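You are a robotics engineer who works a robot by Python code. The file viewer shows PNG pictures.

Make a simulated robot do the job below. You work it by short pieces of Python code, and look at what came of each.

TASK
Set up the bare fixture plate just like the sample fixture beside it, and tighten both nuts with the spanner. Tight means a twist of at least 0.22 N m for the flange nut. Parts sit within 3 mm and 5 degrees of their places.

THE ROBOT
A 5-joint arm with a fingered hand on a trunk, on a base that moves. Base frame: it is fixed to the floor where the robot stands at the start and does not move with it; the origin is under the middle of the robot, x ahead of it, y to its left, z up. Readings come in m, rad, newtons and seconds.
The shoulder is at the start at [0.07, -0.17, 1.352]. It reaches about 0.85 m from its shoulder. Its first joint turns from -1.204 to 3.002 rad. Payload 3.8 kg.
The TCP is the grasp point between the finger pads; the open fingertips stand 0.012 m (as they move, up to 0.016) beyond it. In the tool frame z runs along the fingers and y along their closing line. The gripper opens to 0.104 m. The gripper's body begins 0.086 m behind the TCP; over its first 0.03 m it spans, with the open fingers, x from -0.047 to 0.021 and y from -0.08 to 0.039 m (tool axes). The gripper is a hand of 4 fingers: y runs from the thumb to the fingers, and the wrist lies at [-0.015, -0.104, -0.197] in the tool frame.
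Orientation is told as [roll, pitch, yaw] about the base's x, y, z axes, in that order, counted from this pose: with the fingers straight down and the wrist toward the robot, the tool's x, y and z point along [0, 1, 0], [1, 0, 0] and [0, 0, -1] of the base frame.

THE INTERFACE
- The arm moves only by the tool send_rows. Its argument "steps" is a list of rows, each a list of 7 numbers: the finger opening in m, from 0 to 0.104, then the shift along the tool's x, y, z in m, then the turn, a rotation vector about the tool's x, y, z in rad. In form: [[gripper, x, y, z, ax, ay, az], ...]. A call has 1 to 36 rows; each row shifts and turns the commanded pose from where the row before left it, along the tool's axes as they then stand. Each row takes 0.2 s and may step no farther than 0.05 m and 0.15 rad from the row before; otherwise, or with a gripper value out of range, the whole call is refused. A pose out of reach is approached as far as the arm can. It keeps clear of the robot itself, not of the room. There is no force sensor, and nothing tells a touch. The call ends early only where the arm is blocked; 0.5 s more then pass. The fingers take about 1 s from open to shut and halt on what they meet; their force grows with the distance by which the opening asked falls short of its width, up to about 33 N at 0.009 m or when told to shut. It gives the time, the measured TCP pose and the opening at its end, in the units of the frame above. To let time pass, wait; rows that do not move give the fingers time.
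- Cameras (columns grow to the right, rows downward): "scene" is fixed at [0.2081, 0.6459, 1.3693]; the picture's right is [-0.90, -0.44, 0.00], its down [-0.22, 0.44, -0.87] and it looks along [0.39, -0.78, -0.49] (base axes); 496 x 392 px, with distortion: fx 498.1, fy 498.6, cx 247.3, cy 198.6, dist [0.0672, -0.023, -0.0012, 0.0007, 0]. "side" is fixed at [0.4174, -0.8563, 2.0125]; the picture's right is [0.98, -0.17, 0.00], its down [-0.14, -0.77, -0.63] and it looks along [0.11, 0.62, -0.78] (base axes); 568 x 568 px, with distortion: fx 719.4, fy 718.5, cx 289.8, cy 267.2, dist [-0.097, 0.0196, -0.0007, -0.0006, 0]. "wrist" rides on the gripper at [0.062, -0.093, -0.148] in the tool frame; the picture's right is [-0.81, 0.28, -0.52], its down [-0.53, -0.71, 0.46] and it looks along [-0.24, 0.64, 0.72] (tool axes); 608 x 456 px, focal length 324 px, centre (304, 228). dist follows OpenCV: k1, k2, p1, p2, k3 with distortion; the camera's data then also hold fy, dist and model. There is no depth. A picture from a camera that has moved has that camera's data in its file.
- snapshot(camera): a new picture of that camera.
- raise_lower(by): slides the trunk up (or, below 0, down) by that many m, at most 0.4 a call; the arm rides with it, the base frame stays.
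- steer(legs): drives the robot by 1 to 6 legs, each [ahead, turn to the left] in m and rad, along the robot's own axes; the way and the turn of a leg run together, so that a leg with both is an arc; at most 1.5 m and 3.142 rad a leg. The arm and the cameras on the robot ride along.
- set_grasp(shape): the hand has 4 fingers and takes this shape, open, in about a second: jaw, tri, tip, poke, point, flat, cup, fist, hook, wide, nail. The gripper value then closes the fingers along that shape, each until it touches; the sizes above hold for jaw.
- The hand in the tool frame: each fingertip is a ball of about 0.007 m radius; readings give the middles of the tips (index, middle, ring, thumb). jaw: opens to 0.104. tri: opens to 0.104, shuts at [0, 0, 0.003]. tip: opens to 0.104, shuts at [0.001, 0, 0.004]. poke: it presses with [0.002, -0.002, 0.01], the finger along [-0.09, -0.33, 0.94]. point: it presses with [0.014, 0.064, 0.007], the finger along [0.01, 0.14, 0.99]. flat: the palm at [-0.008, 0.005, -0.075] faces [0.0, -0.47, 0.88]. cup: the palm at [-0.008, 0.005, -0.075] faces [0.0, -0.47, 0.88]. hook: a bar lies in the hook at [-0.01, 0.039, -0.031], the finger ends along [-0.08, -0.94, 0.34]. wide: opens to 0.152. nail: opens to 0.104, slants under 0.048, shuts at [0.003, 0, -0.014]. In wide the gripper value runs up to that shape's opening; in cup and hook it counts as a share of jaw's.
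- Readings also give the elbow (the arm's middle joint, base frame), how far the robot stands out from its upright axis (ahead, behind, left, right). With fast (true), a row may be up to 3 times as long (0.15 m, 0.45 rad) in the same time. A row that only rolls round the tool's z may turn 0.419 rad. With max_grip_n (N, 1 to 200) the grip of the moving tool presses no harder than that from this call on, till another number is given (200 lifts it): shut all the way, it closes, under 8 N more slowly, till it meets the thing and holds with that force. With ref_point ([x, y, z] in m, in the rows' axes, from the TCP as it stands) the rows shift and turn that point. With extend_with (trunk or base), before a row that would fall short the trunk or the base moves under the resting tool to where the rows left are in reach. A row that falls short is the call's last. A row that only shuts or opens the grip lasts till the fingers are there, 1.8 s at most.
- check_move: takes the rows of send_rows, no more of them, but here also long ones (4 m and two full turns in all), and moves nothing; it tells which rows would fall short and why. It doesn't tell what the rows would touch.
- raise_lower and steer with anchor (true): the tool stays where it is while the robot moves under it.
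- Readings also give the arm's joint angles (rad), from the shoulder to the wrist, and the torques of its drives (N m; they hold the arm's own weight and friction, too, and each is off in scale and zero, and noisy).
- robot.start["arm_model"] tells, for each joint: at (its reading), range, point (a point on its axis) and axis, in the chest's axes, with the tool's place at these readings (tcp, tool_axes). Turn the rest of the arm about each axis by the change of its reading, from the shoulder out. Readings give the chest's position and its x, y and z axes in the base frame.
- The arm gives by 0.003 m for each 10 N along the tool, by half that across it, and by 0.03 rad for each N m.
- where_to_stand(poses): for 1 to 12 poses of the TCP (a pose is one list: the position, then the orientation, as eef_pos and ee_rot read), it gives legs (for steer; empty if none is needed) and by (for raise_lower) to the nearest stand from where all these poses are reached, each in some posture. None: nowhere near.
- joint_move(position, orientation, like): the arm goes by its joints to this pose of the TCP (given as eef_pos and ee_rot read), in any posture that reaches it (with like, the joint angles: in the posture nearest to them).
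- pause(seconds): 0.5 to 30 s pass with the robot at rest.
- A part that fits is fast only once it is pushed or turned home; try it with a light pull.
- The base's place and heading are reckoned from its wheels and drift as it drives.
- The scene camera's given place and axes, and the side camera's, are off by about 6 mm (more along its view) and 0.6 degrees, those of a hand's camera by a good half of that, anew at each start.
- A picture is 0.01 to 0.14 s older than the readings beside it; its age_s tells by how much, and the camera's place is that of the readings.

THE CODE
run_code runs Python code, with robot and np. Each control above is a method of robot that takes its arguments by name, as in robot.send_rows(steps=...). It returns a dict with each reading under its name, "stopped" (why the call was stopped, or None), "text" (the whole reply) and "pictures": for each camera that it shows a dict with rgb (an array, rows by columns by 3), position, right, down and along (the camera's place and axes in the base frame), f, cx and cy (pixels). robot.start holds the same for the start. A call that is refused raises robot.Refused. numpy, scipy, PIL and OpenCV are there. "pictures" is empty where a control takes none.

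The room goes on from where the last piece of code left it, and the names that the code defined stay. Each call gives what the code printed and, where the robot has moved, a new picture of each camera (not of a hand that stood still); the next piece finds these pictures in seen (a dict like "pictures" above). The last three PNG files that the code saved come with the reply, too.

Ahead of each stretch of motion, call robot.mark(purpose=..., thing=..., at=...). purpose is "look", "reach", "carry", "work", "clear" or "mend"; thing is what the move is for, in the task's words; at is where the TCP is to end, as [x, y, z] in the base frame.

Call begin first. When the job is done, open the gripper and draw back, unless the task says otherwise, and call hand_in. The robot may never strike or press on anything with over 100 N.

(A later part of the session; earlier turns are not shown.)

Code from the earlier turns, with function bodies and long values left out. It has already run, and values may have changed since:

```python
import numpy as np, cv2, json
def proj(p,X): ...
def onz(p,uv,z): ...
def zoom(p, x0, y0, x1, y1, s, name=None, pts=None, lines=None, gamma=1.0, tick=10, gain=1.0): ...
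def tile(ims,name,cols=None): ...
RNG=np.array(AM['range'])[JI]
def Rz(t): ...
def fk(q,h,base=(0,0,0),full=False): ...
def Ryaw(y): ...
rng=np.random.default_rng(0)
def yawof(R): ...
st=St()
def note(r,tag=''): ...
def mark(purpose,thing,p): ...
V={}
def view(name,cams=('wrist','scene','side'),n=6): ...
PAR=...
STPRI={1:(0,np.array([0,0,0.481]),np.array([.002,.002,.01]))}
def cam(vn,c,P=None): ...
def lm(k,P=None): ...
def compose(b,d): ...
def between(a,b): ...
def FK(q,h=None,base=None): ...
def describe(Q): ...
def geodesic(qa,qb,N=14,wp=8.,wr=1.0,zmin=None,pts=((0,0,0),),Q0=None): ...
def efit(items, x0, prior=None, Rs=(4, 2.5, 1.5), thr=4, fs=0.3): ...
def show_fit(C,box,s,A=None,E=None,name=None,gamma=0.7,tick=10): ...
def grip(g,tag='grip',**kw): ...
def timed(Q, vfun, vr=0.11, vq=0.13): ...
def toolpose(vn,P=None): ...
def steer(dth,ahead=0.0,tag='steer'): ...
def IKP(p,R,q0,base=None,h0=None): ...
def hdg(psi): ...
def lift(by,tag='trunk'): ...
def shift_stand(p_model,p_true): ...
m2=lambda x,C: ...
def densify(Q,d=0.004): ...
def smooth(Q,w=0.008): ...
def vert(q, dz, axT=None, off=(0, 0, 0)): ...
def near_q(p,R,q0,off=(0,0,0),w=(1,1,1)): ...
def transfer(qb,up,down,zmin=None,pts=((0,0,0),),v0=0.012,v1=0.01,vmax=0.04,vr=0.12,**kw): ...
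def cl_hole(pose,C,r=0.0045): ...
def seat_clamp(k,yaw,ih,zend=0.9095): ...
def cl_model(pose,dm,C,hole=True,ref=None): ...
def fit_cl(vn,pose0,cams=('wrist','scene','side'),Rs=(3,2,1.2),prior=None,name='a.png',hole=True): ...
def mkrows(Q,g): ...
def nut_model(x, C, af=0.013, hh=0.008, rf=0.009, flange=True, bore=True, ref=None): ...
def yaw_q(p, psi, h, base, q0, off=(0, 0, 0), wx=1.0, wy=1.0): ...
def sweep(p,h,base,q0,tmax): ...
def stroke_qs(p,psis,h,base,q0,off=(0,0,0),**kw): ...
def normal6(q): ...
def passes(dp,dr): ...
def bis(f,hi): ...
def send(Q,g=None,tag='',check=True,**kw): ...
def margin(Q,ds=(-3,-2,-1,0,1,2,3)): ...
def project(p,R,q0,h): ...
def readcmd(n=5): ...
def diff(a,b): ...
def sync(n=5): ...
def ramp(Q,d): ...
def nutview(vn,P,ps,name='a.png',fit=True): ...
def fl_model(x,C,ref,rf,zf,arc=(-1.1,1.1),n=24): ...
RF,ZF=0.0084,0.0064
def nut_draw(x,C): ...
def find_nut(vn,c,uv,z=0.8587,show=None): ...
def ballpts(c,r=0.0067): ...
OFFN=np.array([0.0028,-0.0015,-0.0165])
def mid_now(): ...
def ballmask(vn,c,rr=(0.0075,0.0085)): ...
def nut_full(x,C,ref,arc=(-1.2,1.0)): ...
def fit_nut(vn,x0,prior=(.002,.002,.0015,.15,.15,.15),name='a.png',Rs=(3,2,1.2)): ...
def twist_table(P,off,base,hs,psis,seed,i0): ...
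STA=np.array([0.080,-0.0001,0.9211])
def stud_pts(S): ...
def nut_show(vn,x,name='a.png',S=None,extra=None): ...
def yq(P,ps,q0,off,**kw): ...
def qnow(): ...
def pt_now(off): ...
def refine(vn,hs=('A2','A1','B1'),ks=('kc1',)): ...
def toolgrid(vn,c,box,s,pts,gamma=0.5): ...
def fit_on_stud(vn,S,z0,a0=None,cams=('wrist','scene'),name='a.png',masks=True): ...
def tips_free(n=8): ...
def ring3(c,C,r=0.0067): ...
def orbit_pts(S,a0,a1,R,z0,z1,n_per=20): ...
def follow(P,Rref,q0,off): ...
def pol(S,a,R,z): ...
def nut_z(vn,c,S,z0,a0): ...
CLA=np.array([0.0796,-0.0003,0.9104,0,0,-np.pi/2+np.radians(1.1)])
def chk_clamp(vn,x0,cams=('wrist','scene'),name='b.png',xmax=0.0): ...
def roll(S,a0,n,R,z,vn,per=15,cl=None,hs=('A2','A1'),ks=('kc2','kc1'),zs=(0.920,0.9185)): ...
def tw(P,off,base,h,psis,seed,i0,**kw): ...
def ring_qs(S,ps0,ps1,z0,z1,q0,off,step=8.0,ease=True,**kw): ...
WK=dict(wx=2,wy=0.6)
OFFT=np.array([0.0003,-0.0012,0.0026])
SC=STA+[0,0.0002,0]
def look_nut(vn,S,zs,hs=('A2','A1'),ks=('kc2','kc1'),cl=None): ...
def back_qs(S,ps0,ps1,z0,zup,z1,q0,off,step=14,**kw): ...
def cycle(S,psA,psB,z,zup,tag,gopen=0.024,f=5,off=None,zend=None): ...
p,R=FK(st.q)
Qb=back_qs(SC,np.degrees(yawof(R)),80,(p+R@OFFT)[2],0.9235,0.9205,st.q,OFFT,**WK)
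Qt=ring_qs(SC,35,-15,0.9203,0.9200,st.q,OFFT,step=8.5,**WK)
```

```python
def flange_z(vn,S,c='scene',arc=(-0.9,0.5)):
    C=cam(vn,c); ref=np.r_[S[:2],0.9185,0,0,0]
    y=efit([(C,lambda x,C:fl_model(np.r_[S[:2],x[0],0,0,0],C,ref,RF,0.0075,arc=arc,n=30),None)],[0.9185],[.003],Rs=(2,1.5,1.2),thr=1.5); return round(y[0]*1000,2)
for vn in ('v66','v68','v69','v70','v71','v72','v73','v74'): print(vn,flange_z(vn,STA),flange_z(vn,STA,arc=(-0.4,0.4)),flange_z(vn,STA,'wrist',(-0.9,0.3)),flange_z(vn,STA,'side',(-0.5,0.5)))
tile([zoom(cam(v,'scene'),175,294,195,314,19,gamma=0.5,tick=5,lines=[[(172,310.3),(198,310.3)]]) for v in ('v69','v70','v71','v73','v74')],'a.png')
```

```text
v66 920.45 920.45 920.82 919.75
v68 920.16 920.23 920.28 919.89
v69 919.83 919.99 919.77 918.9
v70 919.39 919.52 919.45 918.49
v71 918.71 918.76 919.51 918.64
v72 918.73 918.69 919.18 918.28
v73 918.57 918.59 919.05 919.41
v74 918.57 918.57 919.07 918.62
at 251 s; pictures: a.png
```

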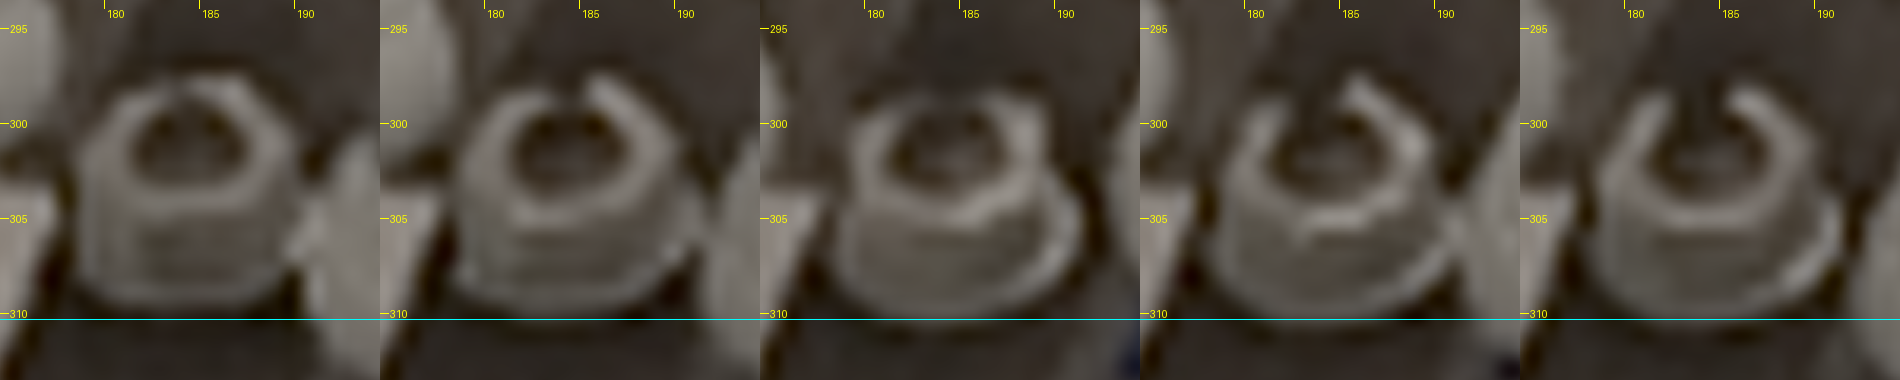

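```python
NUTA=dict(flats=50.5,z=0.9181)
import time; t0=time.time()
def best_range(r,rel_lo,rel_hi,off,z,tx=3.5,ty=11,hds=np.arange(20,91,5),hs=np.arange(1.27,1.49,0.01)):
    P=np.array([r,0,z]); psis=np.arange(rel_hi,rel_lo-1,-10); res=[]
    i0=int(np.argmin(np.abs(psis-0)))
    for hd in hds:
        b=np.array([0,0,np.radians(hd)]); seed=[-0.6,0.9,1.85,-1.1,1.8]
        # trunk height at which the hand is upright in mid range
        try: q,h0=IKP(P-Ryaw(np.radians(psis[len(psis)//2]))@off,Ryaw(np.radians(psis[len(psis)//2])),seed,base=b,h0=1.42)
        except AssertionError: continue
        for h in (h0-0.02,h0,h0+0.02):
            if h>1.485: continue
            Qs,E=tw(P,off,b,h,psis,q,len(psis)//2,wx=2,wy=0.6)
            good=(np.abs(E[:,0])<tx)&(np.abs(E[:,1])<ty)&(Qs[:,1]>-0.1)
            res.append((good.sum()-np.abs(E[good]).mean()/100 if good.any() else 0,hd,round(h,3),psis[good].max() if good.any() else 0,psis[good].min() if good.any() else 0,np.abs(E[good]).max(0).round(0) if good.any() else 0))
    res.sort(key=lambda a:-a[0]); return res[:2]
for r in (0.43,0.48,0.55,0.62):
    print(r,best_range(r,-110,30,OFFT,0.921),time.time()-t0)
```

```text
0.43 [(np.float64(5.96717275207106), np.int64(70), np.float64(1.42), np.int64(-10), np.int64(-60), array([ 3., 10.])), (np.float64(4.981172126173087), np.int64(65), np.float64(1.382), np.int64(-10), np.int64(-50), array([2., 6.]))] 0.3913393020629883
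0.48 [(np.float64(7.991407076717929), np.int64(55), np.float64(1.383), np.int64(30), np.int64(-40), array([1., 5.])), (np.float64(7.985702198498397), np.int64(55), np.float64(1.363), np.int64(30), np.int64(-40), array([1., 8.]))] 0.8085918426513672
0.55 [(np.float64(11.986206981281363), np.int64(60), np.float64(1.479), np.int64(30), np.int64(-80), array([ 2., 10.])), (np.float64(11.981357061264909), np.int64(55), np.float64(1.445), np.int64(30), np.int64(-80), array([ 3., 10.]))] 1.0691826343536377
0.62 [(np.float64(12.977472263641618), np.int64(55), np.float64(1.481), np.int64(10), np.int64(-110), array([ 2., 11.])), (np.float64(10.979482733247577), np.int64(55), np.float64(1.461), np.int64(0), np.int64(-100), array([ 2., 10.]))] 1.3609213829040527
at 251 s; pictures: none, as the robot has not moved
```

```python
def vert_solutions(z,n=4000):
    out=[]
    for i in range(n):
        q=rng.uniform(RNG[:,0]+0.05,RNG[:,1]-0.05); q[0]=rng.uniform(-1.1,1.6)
        for _ in range(12):
            p,R,pts,axs=fk(q,0,full=True); e=np.cross(R[:,2],[0,0,-1.]); J=axs.T
            Jr=J-np.outer(R[:,2],R[:,2]@J); d=np.linalg.pinv(Jr,rcond=1e-3)@e; q=q+np.clip(d,-0.5,0.5)
        p,R=fk(q,0)
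        if R[2,2]<-0.9999 and (q>RNG[:,0]+0.04).all() and (q<RNG[:,1]-0.04).all() and q[1]>-0.1:
            b=np.arctan2(p[1],p[0]); out.append(np.r_[np.hypot(p[0],p[1]),np.degrees(b),np.degrees((yawof(R)-b+np.pi)%(2*np.pi)-np.pi),z-p[2],q])
    return np.array(out)
VS=vert_solutions(0.843,12000); print(len(VS))
k=(VS[:,3]>1.08)&(VS[:,3]<1.485)
for lo in range(-90,100,15):
    m=k&(VS[:,2]>=lo)&(VS[:,2]<lo+15)
    if m.any(): a=VS[m][np.argmax(VS[m][:,0])]; print(lo,a.round(2))
```

```text
5107
-90 [  0.83 -72.27 -77.64   1.13   0.84   1.13   0.37  -1.61   1.6 ]
-75 [  0.86 -77.8  -63.63   1.12   0.9    1.25   0.17  -1.34   1.35]
-60 [  0.88 -78.32 -49.79   1.08   0.99   1.31   0.19  -1.25   1.07]
-45 [  0.9  -63.12 -30.73   1.13   1.03   1.01   0.32  -1.11   0.8 ]
-30 [  0.91 -65.78 -19.98   1.1    1.23   1.1    0.12  -0.95   0.51]
-15 [  0.91 -62.14 -14.07   1.09   1.31   1.04   0.13  -0.95   0.38]
0 [  0.87 -98.52  10.92   1.08   1.89   1.93   0.1   -0.97  -0.51]
15 [  0.85 -81.45  29.77   1.19  -1.05   1.42   0.43   0.65   2.19]
30 [  0.86 -77.41  44.11   1.09  -1.     1.56   0.19   1.05   2.04]
45 [  0.85 -74.77  49.74   1.09  -0.98   1.59   0.26   1.05   1.95]
60 [  0.83 -72.68  61.13   1.11  -0.94   1.6    0.35   1.1    1.76]
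75 [  0.79 -66.8   79.15   1.11  -0.92   1.7    0.5    1.2    1.52]
90 [  0.77 -69.22  93.74   1.1   -0.94   1.67   0.41   1.42   1.32]
at 251 s; pictures: none, as the robot has not moved
```

```python
NUT2=np.array([0.218,-0.677,0.8587]); print(lm('nut2'))
b2=np.array([-0.357,-0.095])
for hd in (-15,-5,5,15):
    print('heading',hd); b=np.r_[b2,np.radians(hd)]
    for seed,yws in (([0.8,0.8,0.7,-1.2,1.0],range(-45,-125,-15)),([0.8,0.8,0.7,-1.2,1.0],range(-30,1,15)),([-1.0,1.4,0.6,0.6,2.1],range(-45,16,15))):
        q=np.array(seed); h=1.2; s=''
        for yw in yws:
            R=Ryaw(np.radians(yw))
            try:
                q1,h1=IKP(np.r_[NUT2[:2],0.8587]-R@OFFN,R,q,base=b,h0=h); q,h=q1,h1; s+=f"\n   {yw}: {q.round(2)} h={h:.3f} n={np.linalg.norm(normal6(q)[:3]):.1f}"
            except AssertionError: s+=f"\n   {yw}: no"
        print(s)
```

```text
[ 0.2182 -0.6772  0.8585]
heading -15

   -45: [ 1.05  0.34  0.2  -0.65  0.28] h=1.282 n=7.1
   -60: no
   -75: no
   -90: no
   -105: no
   -120: no

   -30: no
   -15: no
   0: no

   -45: no
   -30: no
   -15: no
   0: no
   15: no
heading -5

   -45: no
   -60: [ 0.74  0.54  0.81 -1.09  0.68] h=1.248 n=1.9
   -75: no
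   -90: no
   -105: no
   -120: no

   -30: no
   -15: no
   0: no

   -45: no
   -30: no
   -15: [-1.04  2.37  0.99  0.43  2.52] h=1.067 n=3.1
   0: no
   15: no
heading 5

   -45: no
   -60: [ 0.83  0.64  0.12 -0.55  0.74] h=1.350 n=6.2
   -75: [ 0.62  0.69  0.75 -1.14  1.05] h=1.277 n=2.5
   -90: no
   -105: no
   -120: no

   -30: no
   -15: no
   0: no

   -45: no
   -30: no
   -15: [-1.08  2.1   1.02  0.31  2.4 ] h=1.142 n=4.6
   0: [-0.95  2.08  0.91  0.6   2.15] h=1.082 n=4.9
   15: no
heading 15

   -45: no
   -60: no
   -75: [ 0.7   0.78  0.14 -0.68  1.1 ] h=1.353 n=6.9
   -90: [ 0.62  0.8   0.43 -1.06  1.35] h=1.315 n=4.7
   -105: [ 0.66  0.86  0.63 -1.45  1.5 ] h=1.236 n=3.8
   -120: no

   -30: no
   -15: no
   0: no

   -45: no
   -30: no
   -15: [-1.08  1.83  0.97  0.28  2.28] h=1.193 n=7.3
   0: [-0.98  1.8   0.86  0.55  2.02] h=1.155 n=6.2
   15: [-0.92  1.84  0.67  0.9   1.84] h=1.093 n=4.9
at 251 s; pictures: none, as the robot has not moved
```

```python
c=[]
for vn in V:
    if 'wrist' in V[vn]:
        C=cam(vn,'wrist'); d=(NUT2-C['position']); 
        if d@np.array(C['along'])>0:
            u,w=proj(C,NUT2)[0]
            if 5<u<603 and 5<w<451: c.append((vn,round(u),round(w),round(np.linalg.norm(d),2)))
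print(c)
view('v74s',cams=('side',),n=40)
ims=[]
for vn,P_ in (('v74s',NUT2),('v37',np.array([0.2187,-0.1977,0.8587]))):
    C=cam(vn,'side'); u,w=proj(C,P_)[0].astype(int); ims.append(zoom(C,u-9,w-8,u+10,w+11,26,gamma=0.8,tick=5))
    for a in (0,10,20,30,40,50):
        y=efit([(C,lambda x,C:nut_model(np.r_[x[:2],0.8587,0,0,x[2]],C,af=0.0135),None)],np.r_[P_[:2],np.radians(a)],[.002,.002,.4],Rs=(1.5,1.2,1.0),thr=2); print(vn,a,y[:2],round(np.degrees(y[2])%60,1),round(efit.res,2))
for vn,u,w,d in c[:4]: ims.append(zoom(cam(vn,'wrist'),u-12,w-12,u+12,w+12,20,gamma=0.7))
tile(ims,'a.png',3)
```

```text
[('v0', 220, 98, np.float64(0.52)), ('v1', 367, 375, np.float64(0.43)), ('v2', 344, 193, np.float64(0.37)), ('v3', 382, 182, np.float64(0.35)), ('v6', 429, 200, np.float64(0.39)), ('v9', 475, 230, np.float64(0.44)), ('v12', 517, 273, np.float64(0.48)), ('v13', 597, 385, np.float64(0.79)), ('v19', 535, 390, np.float64(0.61)), ('v25', 569, 408, np.float64(0.66)), ('v32', 580, 438, np.float64(0.84))]
v74s 0 [ 0.218 -0.678] 3.3 0.1
v74s 10 [ 0.218 -0.678] 3.9 0.1
v74s 20 [ 0.218 -0.678] 3.4 0.1
v74s 30 [ 0.218 -0.678] 3.4 0.12
v74s 40 [ 0.2179 -0.6781] 56.7 0.13
v74s 50 [ 0.218 -0.678] 2.8 0.1
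v37 0 [ 0.2179 -0.2   ] 34.4 0.34
v37 10 [ 0.2176 -0.1997] 32.9 0.4
v37 20 [ 0.218  -0.1996] 45.6 0.31
v37 30 [ 0.218  -0.1997] 1.4 0.35
v37 40 [ 0.2175 -0.1996] 54.8 0.37
v37 50 [ 0.2182 -0.2   ] 24.6 0.35
at 251 s; pictures: a.png
```

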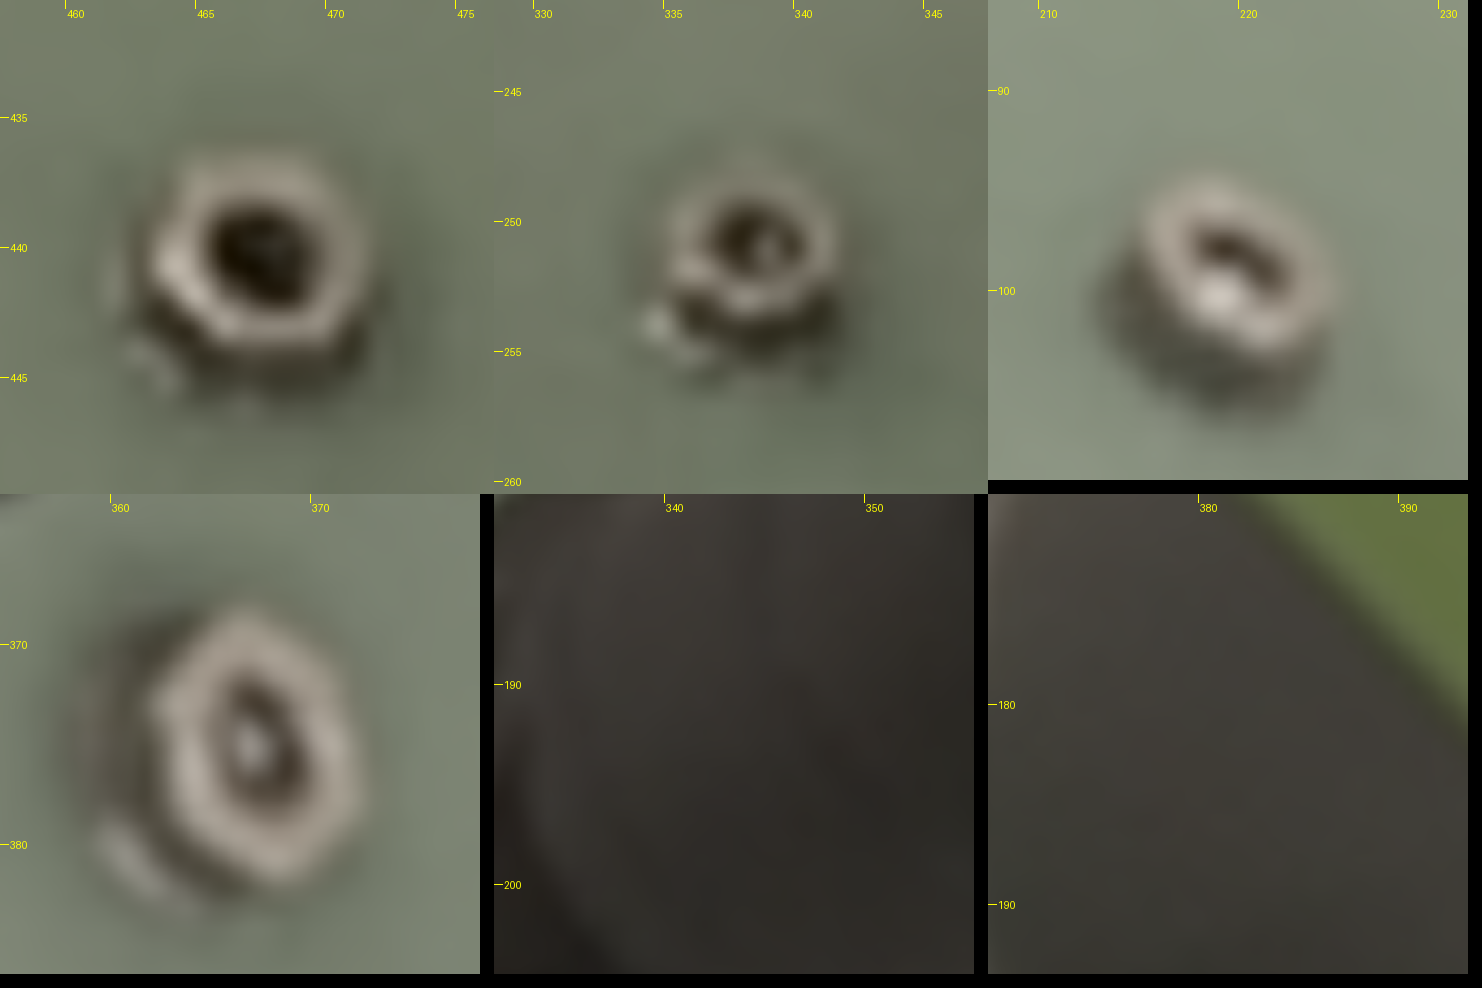

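```python
x,res=find_nut('v1','wrist',(367.3,375)); print(x,np.degrees(x[5])%60,res)
ps2=np.degrees(x[5])%60; ps2=ps2 if ps2<30 else ps2-60
b0=st.base.copy()
for d in (0,0.05,0.08,0.11):
  for yw,seed in ((3,[-1.0,1.7,0.6,0.6,2.0]),(-57,[0.8,0.8,0.7,-1.2,0.7])):
    s=f'd={d} yaw {yw}:'
    for hd in range(-20,50,5):
        b=np.r_[b0[:2]+d*hdg(np.radians(min(hd,0)))[:2],np.radians(hd)]; R=Ryaw(np.radians(yw))
        try:
            q,h=IKP(np.r_[NUT2[:2],0.8587]-R@OFFN,R,seed,base=b,h0=1.2); s+=f"\n    hd {hd}: {q.round(2)} h={h:.3f} n={np.linalg.norm(normal6(q)[:3]):.1f}"
        except AssertionError: pass
    print(s)
```

```text
[ 0.2178 -0.6769  0.8587  0.      0.      0.949 ] 54.375993895096734 0.21322770321807932
d=0 yaw 3:
d=0 yaw -57:
    hd 15: [ 1.21  0.9   0.28 -1.03  0.48] h=1.103 n=5.2
    hd 20: [ 1.24  0.99  0.08 -0.87  0.47] h=1.129 n=5.5
d=0.05 yaw 3:
d=0.05 yaw -57:
    hd 0: [ 1.    0.62  0.61 -1.13  0.55] h=1.156 n=2.8
    hd 5: [ 1.02  0.68  0.23 -0.79  0.58] h=1.238 n=6.3
d=0.08 yaw 3:
    hd 10: [-0.97  2.05  0.63  0.85  2.15] h=1.030 n=4.8
    hd 15: [-0.98  1.91  0.64  0.8   2.08] h=1.078 n=5.1
    hd 20: [-0.98  1.78  0.6   0.79  2.02] h=1.108 n=5.2
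    hd 25: [-0.98  1.67  0.52  0.82  1.98] h=1.128 n=5.1
    hd 30: [-0.98  1.56  0.4   0.89  1.95] h=1.136 n=5.0
    hd 35: [-0.97  1.48  0.22  1.02  1.94] h=1.121 n=4.7
d=0.08 yaw -57:
    hd -5: [ 0.9   0.54  0.81 -1.21  0.57] h=1.170 n=2.0
    hd 0: [ 0.9   0.59  0.36 -0.8   0.61] h=1.276 n=4.3
    hd 5: [ 1.    0.67  0.04 -0.59  0.6 ] h=1.295 n=4.6
d=0.11 yaw 3:
    hd 0: [-0.9   2.25  0.75  0.86  2.21] h=0.976 n=4.2
    hd 5: [-0.94  2.08  0.83  0.71  2.11] h=1.056 n=4.8
    hd 10: [-0.96  1.94  0.83  0.66  2.04] h=1.102 n=5.3
    hd 15: [-0.97  1.81  0.79  0.65  1.98] h=1.137 n=5.7
    hd 20: [-0.97  1.69  0.73  0.67  1.93] h=1.163 n=5.8
    hd 25: [-0.96  1.57  0.64  0.71  1.88] h=1.182 n=5.6
    hd 30: [-0.95  1.47  0.52  0.77  1.85] h=1.193 n=5.3
    hd 35: [-0.94  1.38  0.37  0.87  1.83] h=1.193 n=5.0
    hd 40: [-0.93  1.31  0.16  1.03  1.83] h=1.171 n=4.7
d=0.11 yaw -57:
    hd -5: [ 0.75  0.52  0.66 -0.93  0.64] h=1.288 n=2.0
    hd 0: [ 0.87  0.58  0.2  -0.61  0.63] h=1.332 n=8.0
at 251 s; pictures: none, as the robot has not moved
```

```python
for s,(s0,d,sg) in STPRI.items(): print(s,'odo',d.round(4),'true',between(PAR['S%d'%s0],PAR['S%d'%s]).round(4))
for hd in (-4,-2,0,2,4,6):
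  for d in (0.07,0.09):
    s=f'hd {hd} d {d}: '
    for yw in (-51,-57,-63,-69,-75):
        b=np.r_[b0[:2]+d*hdg(np.radians(hd))[:2],np.radians(hd)]; R=Ryaw(np.radians(yw))
        try:
            q,h=IKP(np.r_[NUT2[:2],0.8587]-R@OFFN,R,[0.8,0.6,0.6,-1.0,0.7],base=b,h0=1.25); s+=f"| {yw}: el {q[2]:.2f} h={h:.3f} n={np.linalg.norm(normal6(q)[:3]):.1f} "
        except AssertionError: s+=f'| {yw} no '
    print(s)
```

```text
1 odo [0.    0.    0.481] true [-0.0002  0.0002  0.4704]
2 odo [-0.     -0.0004  0.5904] true [ 0.0004 -0.0006  0.5763]
3 odo [ 0.0001  0.0005 -0.2625] true [-0.0001  0.0002 -0.2562]
4 odo [-0.0001 -0.0002  0.4037] true [-0.     -0.0005  0.3952]
5 odo [-0.0009 -0.      0.3245] true [0.0012 0.0009 0.3152]
hd -4 d 0.07: | -51: el 0.30 h=1.252 n=5.0 | -57 no | -63 no | -69 no | -75 no 
hd -4 d 0.09: | -51: el 0.17 h=1.296 n=6.8 | -57: el 0.64 h=1.250 n=2.1 | -63 no | -69 no | -75 no 
hd -2 d 0.07: | -51: el 0.15 h=1.260 n=6.1 | -57: el 0.59 h=1.218 n=2.5 | -63 no | -69 no | -75 no 
hd -2 d 0.09: | -51 no | -57: el 0.47 h=1.282 n=2.9 | -63: el 0.83 h=1.197 n=2.1 | -69 no | -75 no 
hd 0 d 0.07: | -51 no | -57: el 0.42 h=1.250 n=3.7 | -63 no | -69 no | -75 no 
hd 0 d 0.09: | -51 no | -57: el 0.31 h=1.298 n=5.4 | -63: el 0.66 h=1.250 n=2.4 | -69 no | -75 no 
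hd 2 d 0.07: | -51 no | -57: el 0.27 h=1.265 n=6.1 | -63: el 0.62 h=1.216 n=2.8 | -69 no | -75 no 
hd 2 d 0.09: | -51 no | -57: el 0.15 h=1.303 n=6.6 | -63: el 0.50 h=1.279 n=3.2 | -69: el 0.78 h=1.213 n=2.4 | -75 no 
hd 4 d 0.07: | -51 no | -57: el 0.14 h=1.270 n=6.3 | -63: el 0.46 h=1.247 n=3.8 | -69: el 0.77 h=1.157 n=2.7 | -75 no 
hd 4 d 0.09: | -51 no | -57 no | -63: el 0.35 h=1.295 n=5.0 | -69: el 0.62 h=1.254 n=2.9 | -75: el 0.87 h=1.161 n=2.6 
hd 6 d 0.07: | -51 no | -57 no | -63: el 0.32 h=1.263 n=5.5 | -69: el 0.59 h=1.219 n=3.3 | -75 no 
hd 6 d 0.09: | -51 no | -57 no | -63: el 0.21 h=1.301 n=7.2 | -69: el 0.47 h=1.277 n=3.8 | -75: el 0.69 h=1.228 n=3.0
at 251 s; pictures: none, as the robot has not moved
```

```python
b2=np.r_[b0[:2]+0.09*hdg(np.radians(2))[:2],np.radians(2)]; R=Ryaw(np.radians(-63))
q2,h2=IKP(np.r_[NUT2[:2],0.8587]-R@OFFN,R,[0.8,0.6,0.6,-1.0,0.7],base=b2,h0=1.25); print(q2,h2)
A=vert(st.q,0.035); G=geodesic(A[-1],q2,N=10,zmin=lambda s:min(1.0,0.955+0.25*s)); PATH2=smooth(np.vstack([A,G[1:]]))
zs=np.array([FK(q)[0][2] for q in PATH2]); i=np.argmax(zs>0.985)
a=FK(st.q)[0]; Q=timed(PATH2[:i+1],lambda p:min(0.03,0.010+0.3*np.linalg.norm(p-a))); describe(Q); margin(Q); describe(PATH2[i::max(1,len(PATH2)//10)])
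```

```text
[ 0.795   0.6342  0.503  -0.906   0.7622] 1.2786837526798154
[-0.53  0.8   1.88 -1.42  2.  ] [ 0.081 -0.001  0.927] yaw -20 tilt 6.0
[-0.54  0.83  1.92 -1.45  2.02] [ 0.081 -0.001  0.939] yaw -20 tilt 6.8
[-0.55  0.86  1.97 -1.49  2.04] [0.083 0.001 0.956] yaw -20 tilt 7.9
[-0.51  0.87  1.97 -1.52  1.99] [0.095 0.013 0.968] yaw -18 tilt 8.7
[-0.46  0.88  1.95 -1.54  1.93] [0.11  0.027 0.98 ] yaw -17 tilt 9.6
[-0.43  0.88  1.94 -1.54  1.9 ] [0.117 0.034 0.985] yaw -16 tilt 10.0
margin  -3:ok -2:ok -1:ok 0:ok 1:ok 2:ok 3:ok
[-0.43  0.88  1.94 -1.54  1.9 ] [0.117 0.034 0.985] yaw -16 tilt 10.0
[-0.32  0.88  1.88 -1.55  1.78] [0.142 0.058 1.001] yaw -14 tilt 11.0
[-0.19  0.85  1.78 -1.53  1.65] [0.168 0.084 1.009] yaw -13 tilt 10.9
[-0.04  0.81  1.64 -1.48  1.5 ] [0.195 0.111 1.011] yaw -11 tilt 9.7
[ 0.12  0.76  1.47 -1.41  1.35] [0.222 0.138 1.01 ] yaw -9 tilt 7.8
[ 0.28  0.72  1.26 -1.32  1.2 ] [0.249 0.165 1.007] yaw -6 tilt 5.5
[ 0.46  0.68  1.01 -1.2   1.04] [0.274 0.193 1.004] yaw -3 tilt 3.1
[ 0.63  0.65  0.76 -1.07  0.89] [0.293 0.217 1.003] yaw 1 tilt 1.4
[ 0.8   0.63  0.5  -0.91  0.76] [0.307 0.237 1.005] yaw 5 tilt 0.0
at 251 s; pictures: scene, wrist, side
```

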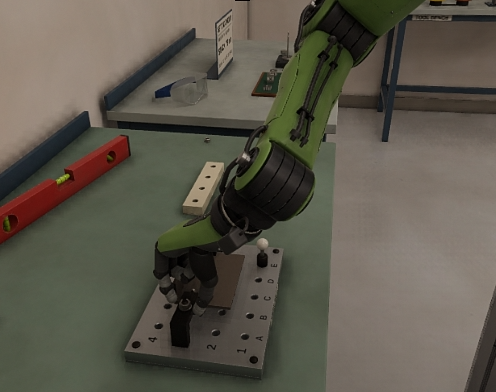

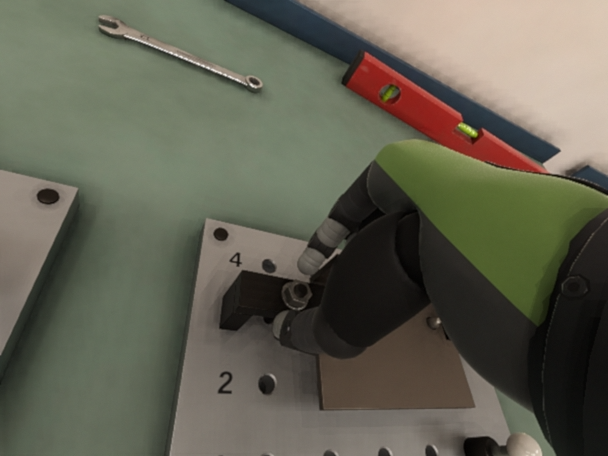

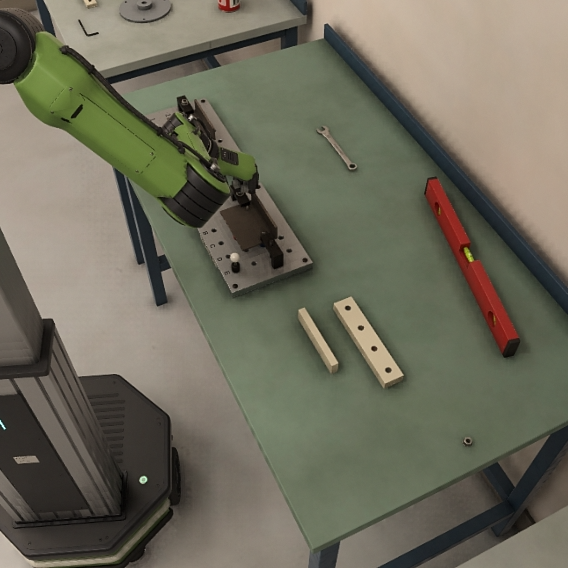

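```python
mark('clear','flange nut',FK(Q[-1])[0])
send(Q,tag='clear A3',max_grip_n=20)
view('v75',n=10)
mark('reach','second flange nut',np.r_[NUT2[:2],0.843])
r=robot.set_grasp(shape='nail'); st.g=0.104; note(r,'nail')
steer([[0,(np.radians(2)-st.base[2])/0.99],[0.09,0]]); sync()
print(st.base,np.degrees(st.base[2]))
view('v76',n=10)
```

```text
[clear A3] t=252.3 stop=None eef=[0.5185, 0.3002, 0.9838] open=0.0237 dq=[ 0.0063 -0.0029 -0.0132  0.0089 -0.0093] chest=[0.0002, 0.0004, 1.4411] odo=[0.0014, 0.0039, 1.538]
   reached-planned mm [ 2.5  0.3 -1.8]
[nail] t=253.2 stop=None eef=[0.5185, 0.3002, 0.9838] open=0.099 dq=[ 0.0053 -0.0009 -0.0132  0.0109 -0.0053] chest=[0.0003, 0.0006, 1.4411] odo=[0.0014, 0.0039, 1.538]
odometry step [ 0.0299 -0.0898 -1.2452]
[steer] t=257.7 stop=None eef=[0.5421, -0.3694, 0.9829] open=0.0979 dq=[ 0.0063 -0.0009 -0.0112  0.0109 -0.0053] chest=[0.0911, 0.0274, 1.4414] odo=[0.0856, 0.0273, 0.289]
sync: reported-projected [-0.1 -0.2  0.2  0.4  0.1  0. ] projected-read [-2.6 -0.2 -0.4 -1.3  0.1 -0.7]
[-0.3724 -0.0915 -0.0258] -1.4757511808865948
at 260 s; pictures: scene, wrist, side
```

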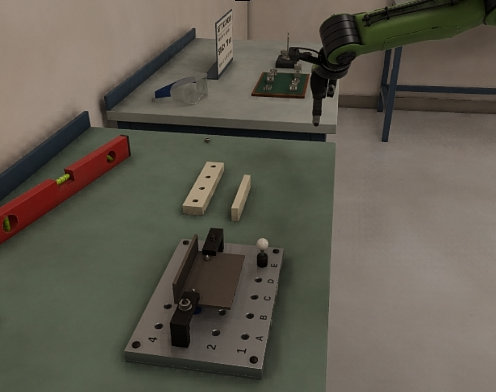

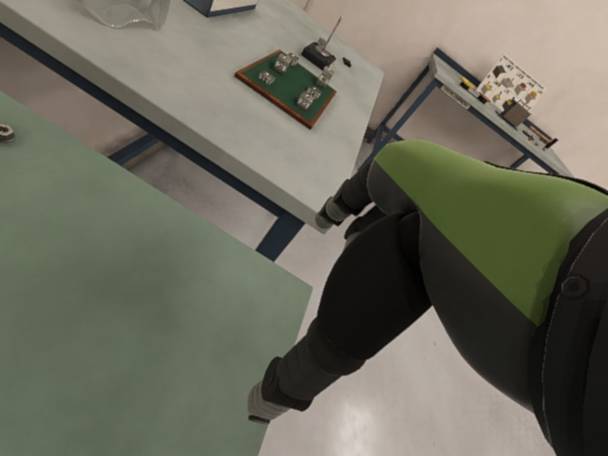

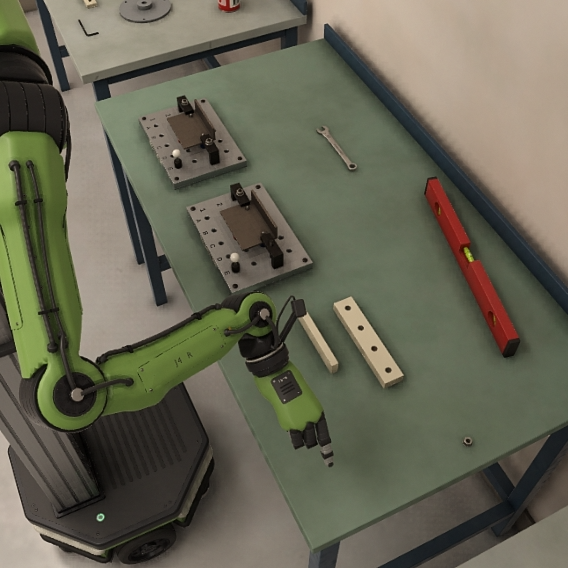

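```python
s=st.stand; s0,d,sg=STPRI[s]; d2=np.r_[Rz(-d[2]*0.024)[:2,:2]@d[:2]*0.976,d[2]*0.976]; STPRI[s]=(s0,d2,sg); PAR['S%d'%s]=compose(PAR['S%d'%s0],d2); st.base=PAR['S%d'%s].copy(); print(st.base,np.degrees(st.base[2]))
TP=tips_free(); print(TP); p,R=toolpose('v76'); tp=p+TP@R.T
ims=[]
for c,P_,hw in (('wrist',NUT2,22),('side',tp[0],14),('scene',tp[0],14)):
    C=cam('v76',c); u,w=proj(C,P_)[0].astype(int); A=nut_model(np.r_[NUT2,0,0,np.radians(-3)],C)[0] if c=='wrist' else ring3(tp[0],C)
    ims.append(show_fit(C,(u-hw,w-hw,u+hw,w+hw),280//hw,A,gamma=0.7))
tile(ims,'a.png')
```

```text
[-0.3747 -0.0887  0.0041] 0.23650375644909252
[[ 0.0002  0.058   0.002 ]
 [-0.0082 -0.0039 -0.048 ]
 [-0.0249 -0.007  -0.055 ]
 [ 0.0001 -0.06    0.0009]]
at 263 s; pictures: scene, wrist, side, a.png
```

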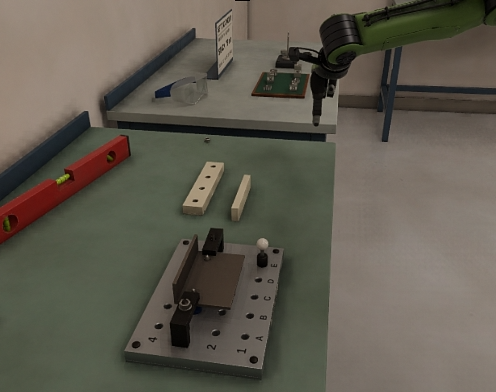

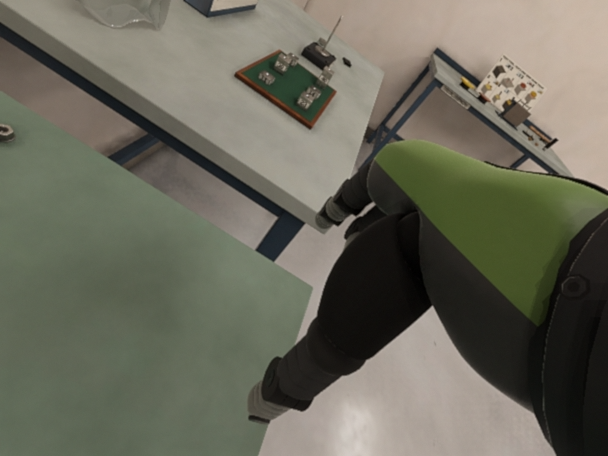

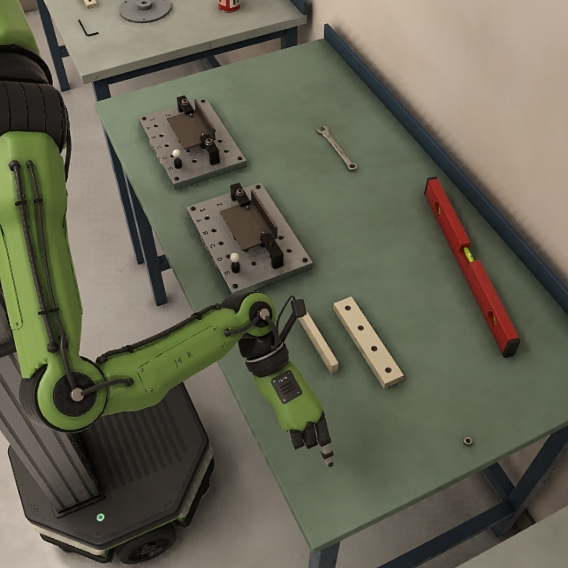

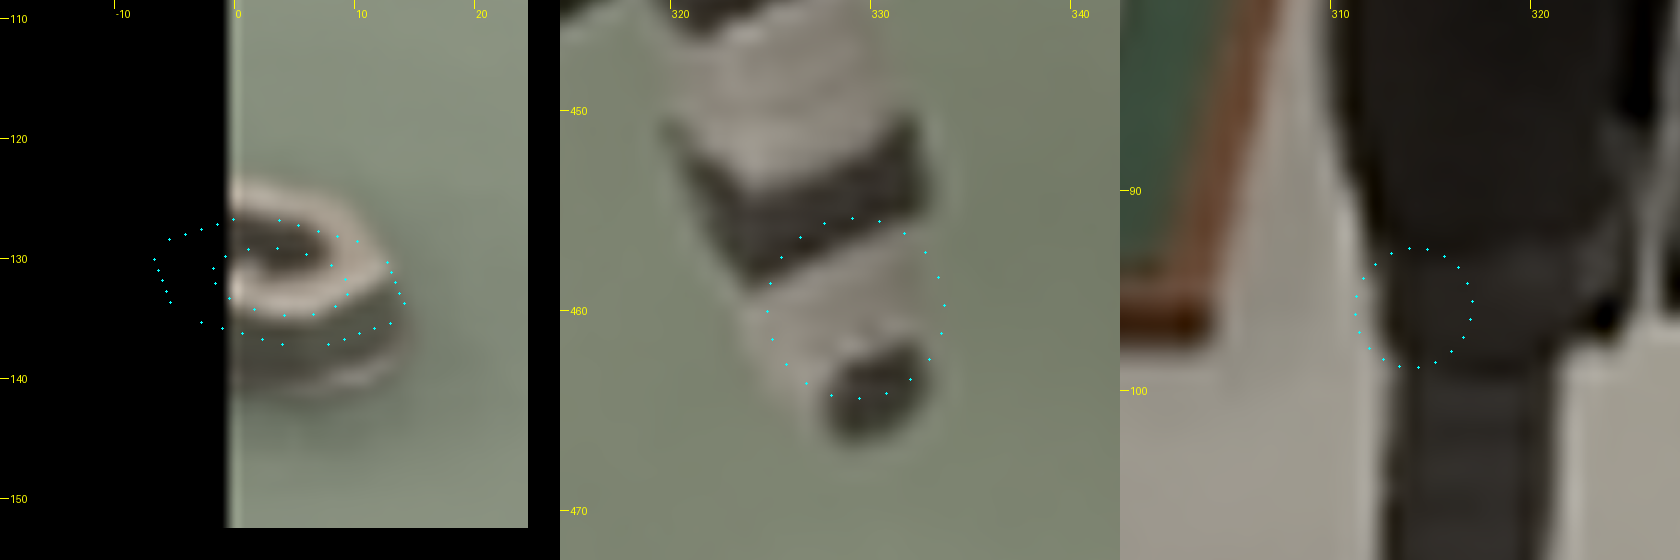

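```python
Pn=onz(cam('v76','wrist'),[(2.3,129.0)],0.8587)[0]; print(Pn); shift_stand(Pn,NUT2)
OFFN=np.array([0.0025,-0.0012,-0.015])
R=Ryaw(np.radians(-62)); q2,h2=IKP(np.r_[NUT2[:2],0.8580]-R@OFFN,R,[0.8,0.6,0.6,-1.0,0.7],h0=1.25); print(q2,h2)
Q=transfer(q2,0,0,zmin=0.98,v0=0.02,v1=0.012,vmax=0.045); describe(Q); margin(Q)
g=np.interp(np.arange(len(Q)),[-1,len(Q)-4],[0.104,0.027])
send(Q,g,tag='over nut2')
view('v77',n=12); print(st.r['fingertips'])
C=cam('v77','wrist'); print(proj(C,NUT2))
x,res=find_nut('v77','wrist',proj(C,NUT2)[0]); print(x,np.degrees(x[5])%60,res); nut_show('v77',x)
```

```text
[ 0.2214 -0.6789  0.8587]
shift [-0.0034  0.0019] 0.16311388487101575
[ 0.7999  0.6117  0.5826 -0.9693  0.7287] 1.2626188832688168
[-0.39  0.88  1.9  -1.52  1.86] [-0.05  -0.597  0.984] yaw -85 tilt 10.0
[-0.3   0.85  1.82 -1.5   1.76] [-0.025 -0.606  0.985] yaw -84 tilt 9.6
[-0.18  0.81  1.72 -1.46  1.63] [ 0.006 -0.618  0.985] yaw -82 tilt 8.8
[-0.05  0.77  1.61 -1.42  1.51] [ 0.037 -0.629  0.987] yaw -80 tilt 7.8
[ 0.07  0.74  1.48 -1.38  1.38] [ 0.067 -0.639  0.989] yaw -78 tilt 6.5
[ 0.19  0.71  1.35 -1.33  1.26] [ 0.095 -0.649  0.992] yaw -76 tilt 5.3
[ 0.3   0.69  1.23 -1.28  1.16] [ 0.12  -0.656  0.996] yaw -74 tilt 4.0
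[ 0.41  0.66  1.1  -1.23  1.06] [ 0.143 -0.663  1.   ] yaw -71 tilt 2.9
[ 0.51  0.65  0.97 -1.18  0.97] [ 0.164 -0.669  1.004] yaw -69 tilt 2.0
[ 0.61  0.63  0.85 -1.11  0.89] [ 0.183 -0.673  1.009] yaw -67 tilt 1.3
[ 0.7   0.62  0.72 -1.05  0.81] [ 0.2   -0.677  1.015] yaw -65 tilt 0.6
[ 0.77  0.61  0.62 -0.99  0.75] [ 0.212 -0.679  1.02 ] yaw -63 tilt 0.2
[ 0.8   0.61  0.58 -0.97  0.73] [ 0.216 -0.679  1.022] yaw -62 tilt 0.0
margin  -3:ok -2:ok -1:ok 0:ok 1:ok 2:ok 3:ok
[over nut2] t=269.6 stop=None eef=[0.8273, -0.374, 1.0205] open=0.0269 dq=[ 0.0131 -0.0007 -0.0236  0.0133 -0.0077] chest=[0.0882, 0.0271, 1.4409] odo=[0.0856, 0.0273, 0.289]
   reached-planned mm [ 1.  -0.8 -0.9]
[[0.0022, 0.0214, -0.0139], [-0.009, -0.0038, -0.048], [-0.0251, -0.0071, -0.0548], [0.0023, -0.0212, -0.0154]]
[[209.5343 345.6745]]
[ 0.2167 -0.6775  0.8587  0.      0.      1.1524] 6.028458027713512 0.11127355829205393
at 270 s; pictures: scene, wrist, side, a.png
```

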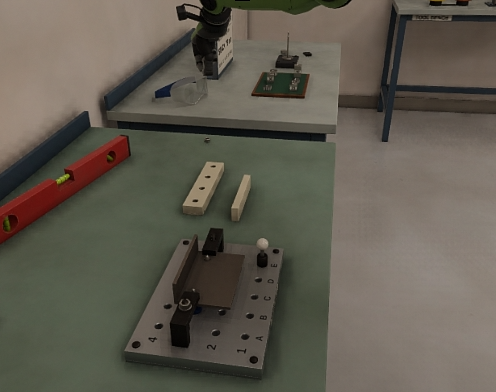

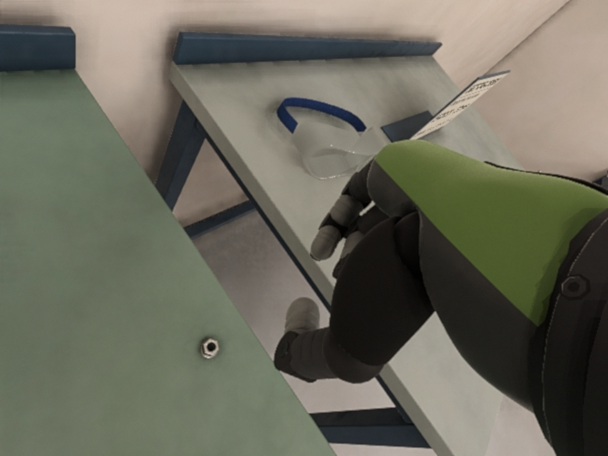

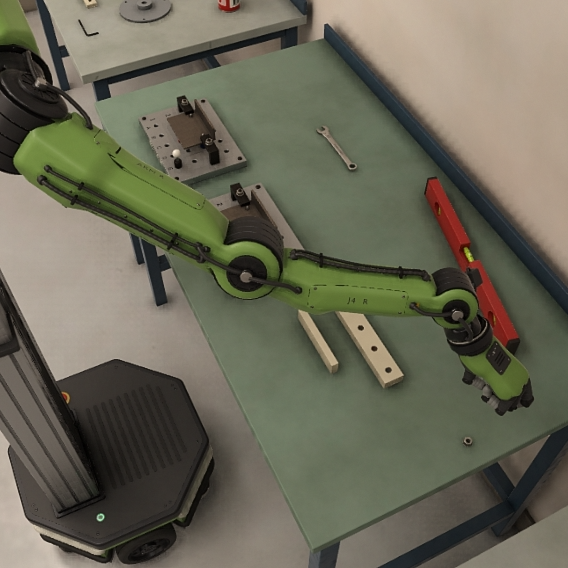

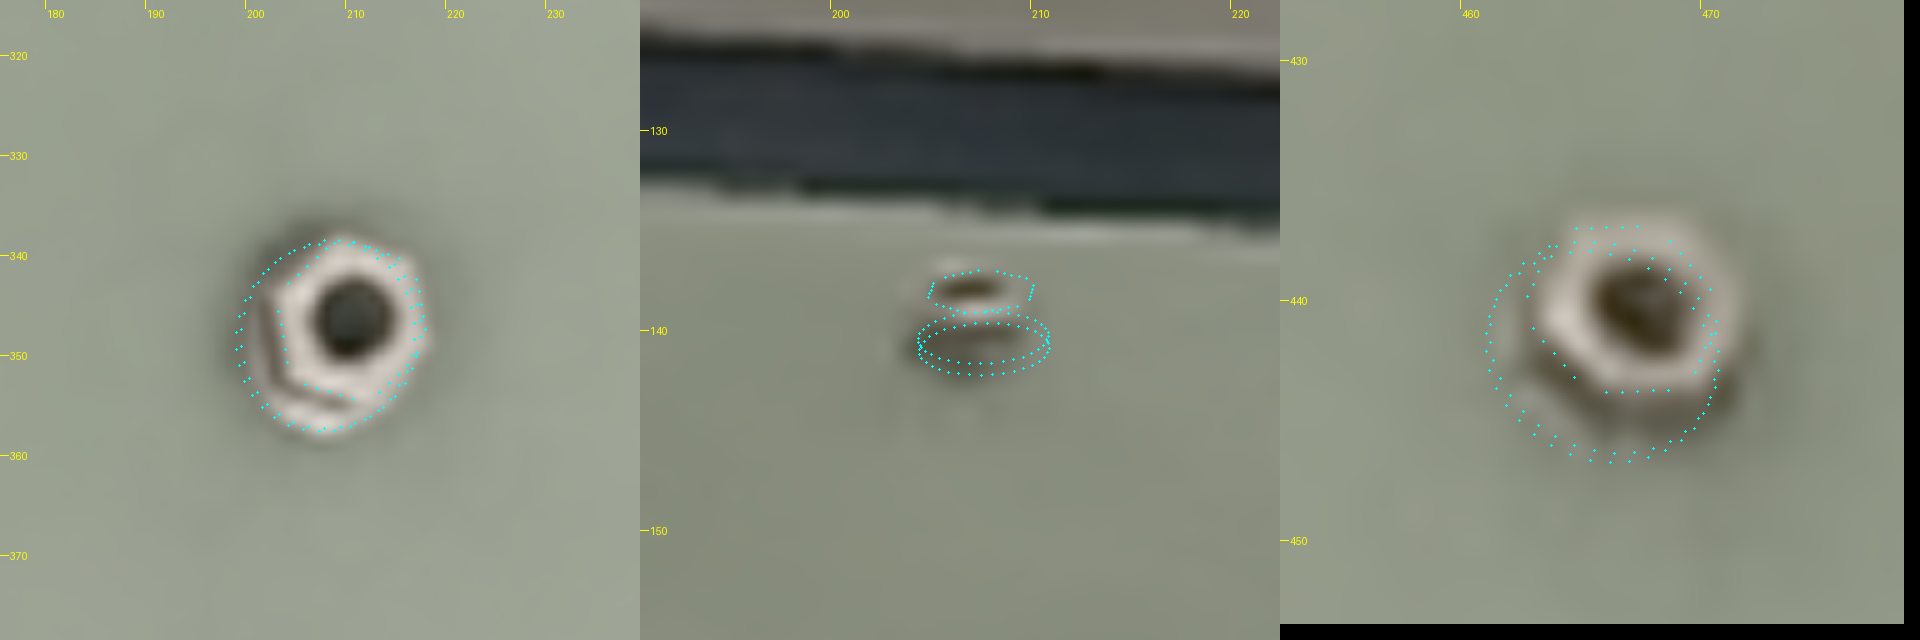

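```python
m=mid_now()[0]; print(m)
lift(0.8635-m[2])
view('v78',n=12); print(st.r['fingertips'],mid_now(),st.r['joint torques'])
C=cam('v78','wrist')
x,res=find_nut('v78','wrist',proj(C,[0.2167,-0.6775,0.8587])[0]); print(x,np.degrees(x[5])%60,res); nut_show('v78',x)
p,R=toolpose('v78'); print('in tool',R.T@(x[:3]-p))
```

```text
[ 0.2194 -0.6791  1.0356]
[trunk] t=272.1 stop=None eef=[0.8267, -0.3735, 0.8486] open=0.0269 dq=[ 0.0151 -0.0007 -0.0306  0.0183 -0.0077] chest=[0.088, 0.0261, 1.272] odo=[0.0856, 0.0273, 0.289]
[-0.722, 0.218]
sync: reported-projected [ 0.3 -0.  -0.1 -0.2  0.2 -0.2] projected-read [-0.5  1.6 -3.4  1.1  0.1  1.2]
[[0.0022, 0.0214, -0.0139], [-0.009, -0.0038, -0.048], [-0.0251, -0.0071, -0.0548], [0.0023, -0.0212, -0.0154]] (array([ 0.2192, -0.6795,  0.8658]), array([[ 0.2291, -0.6983,  0.865 ],
       [ 0.2092, -0.6606,  0.8666]])) [13.78, 7.25, 0.12, 4.71, 0.07, 0.63, 0.1]
[ 0.2162 -0.6792  0.8587  0.      0.      0.1346] 7.71304309530433 0.21493302648476886
in tool [-0.0002 -0.0014 -0.0076]
at 272 s; pictures: scene, wrist, side, a.png
```

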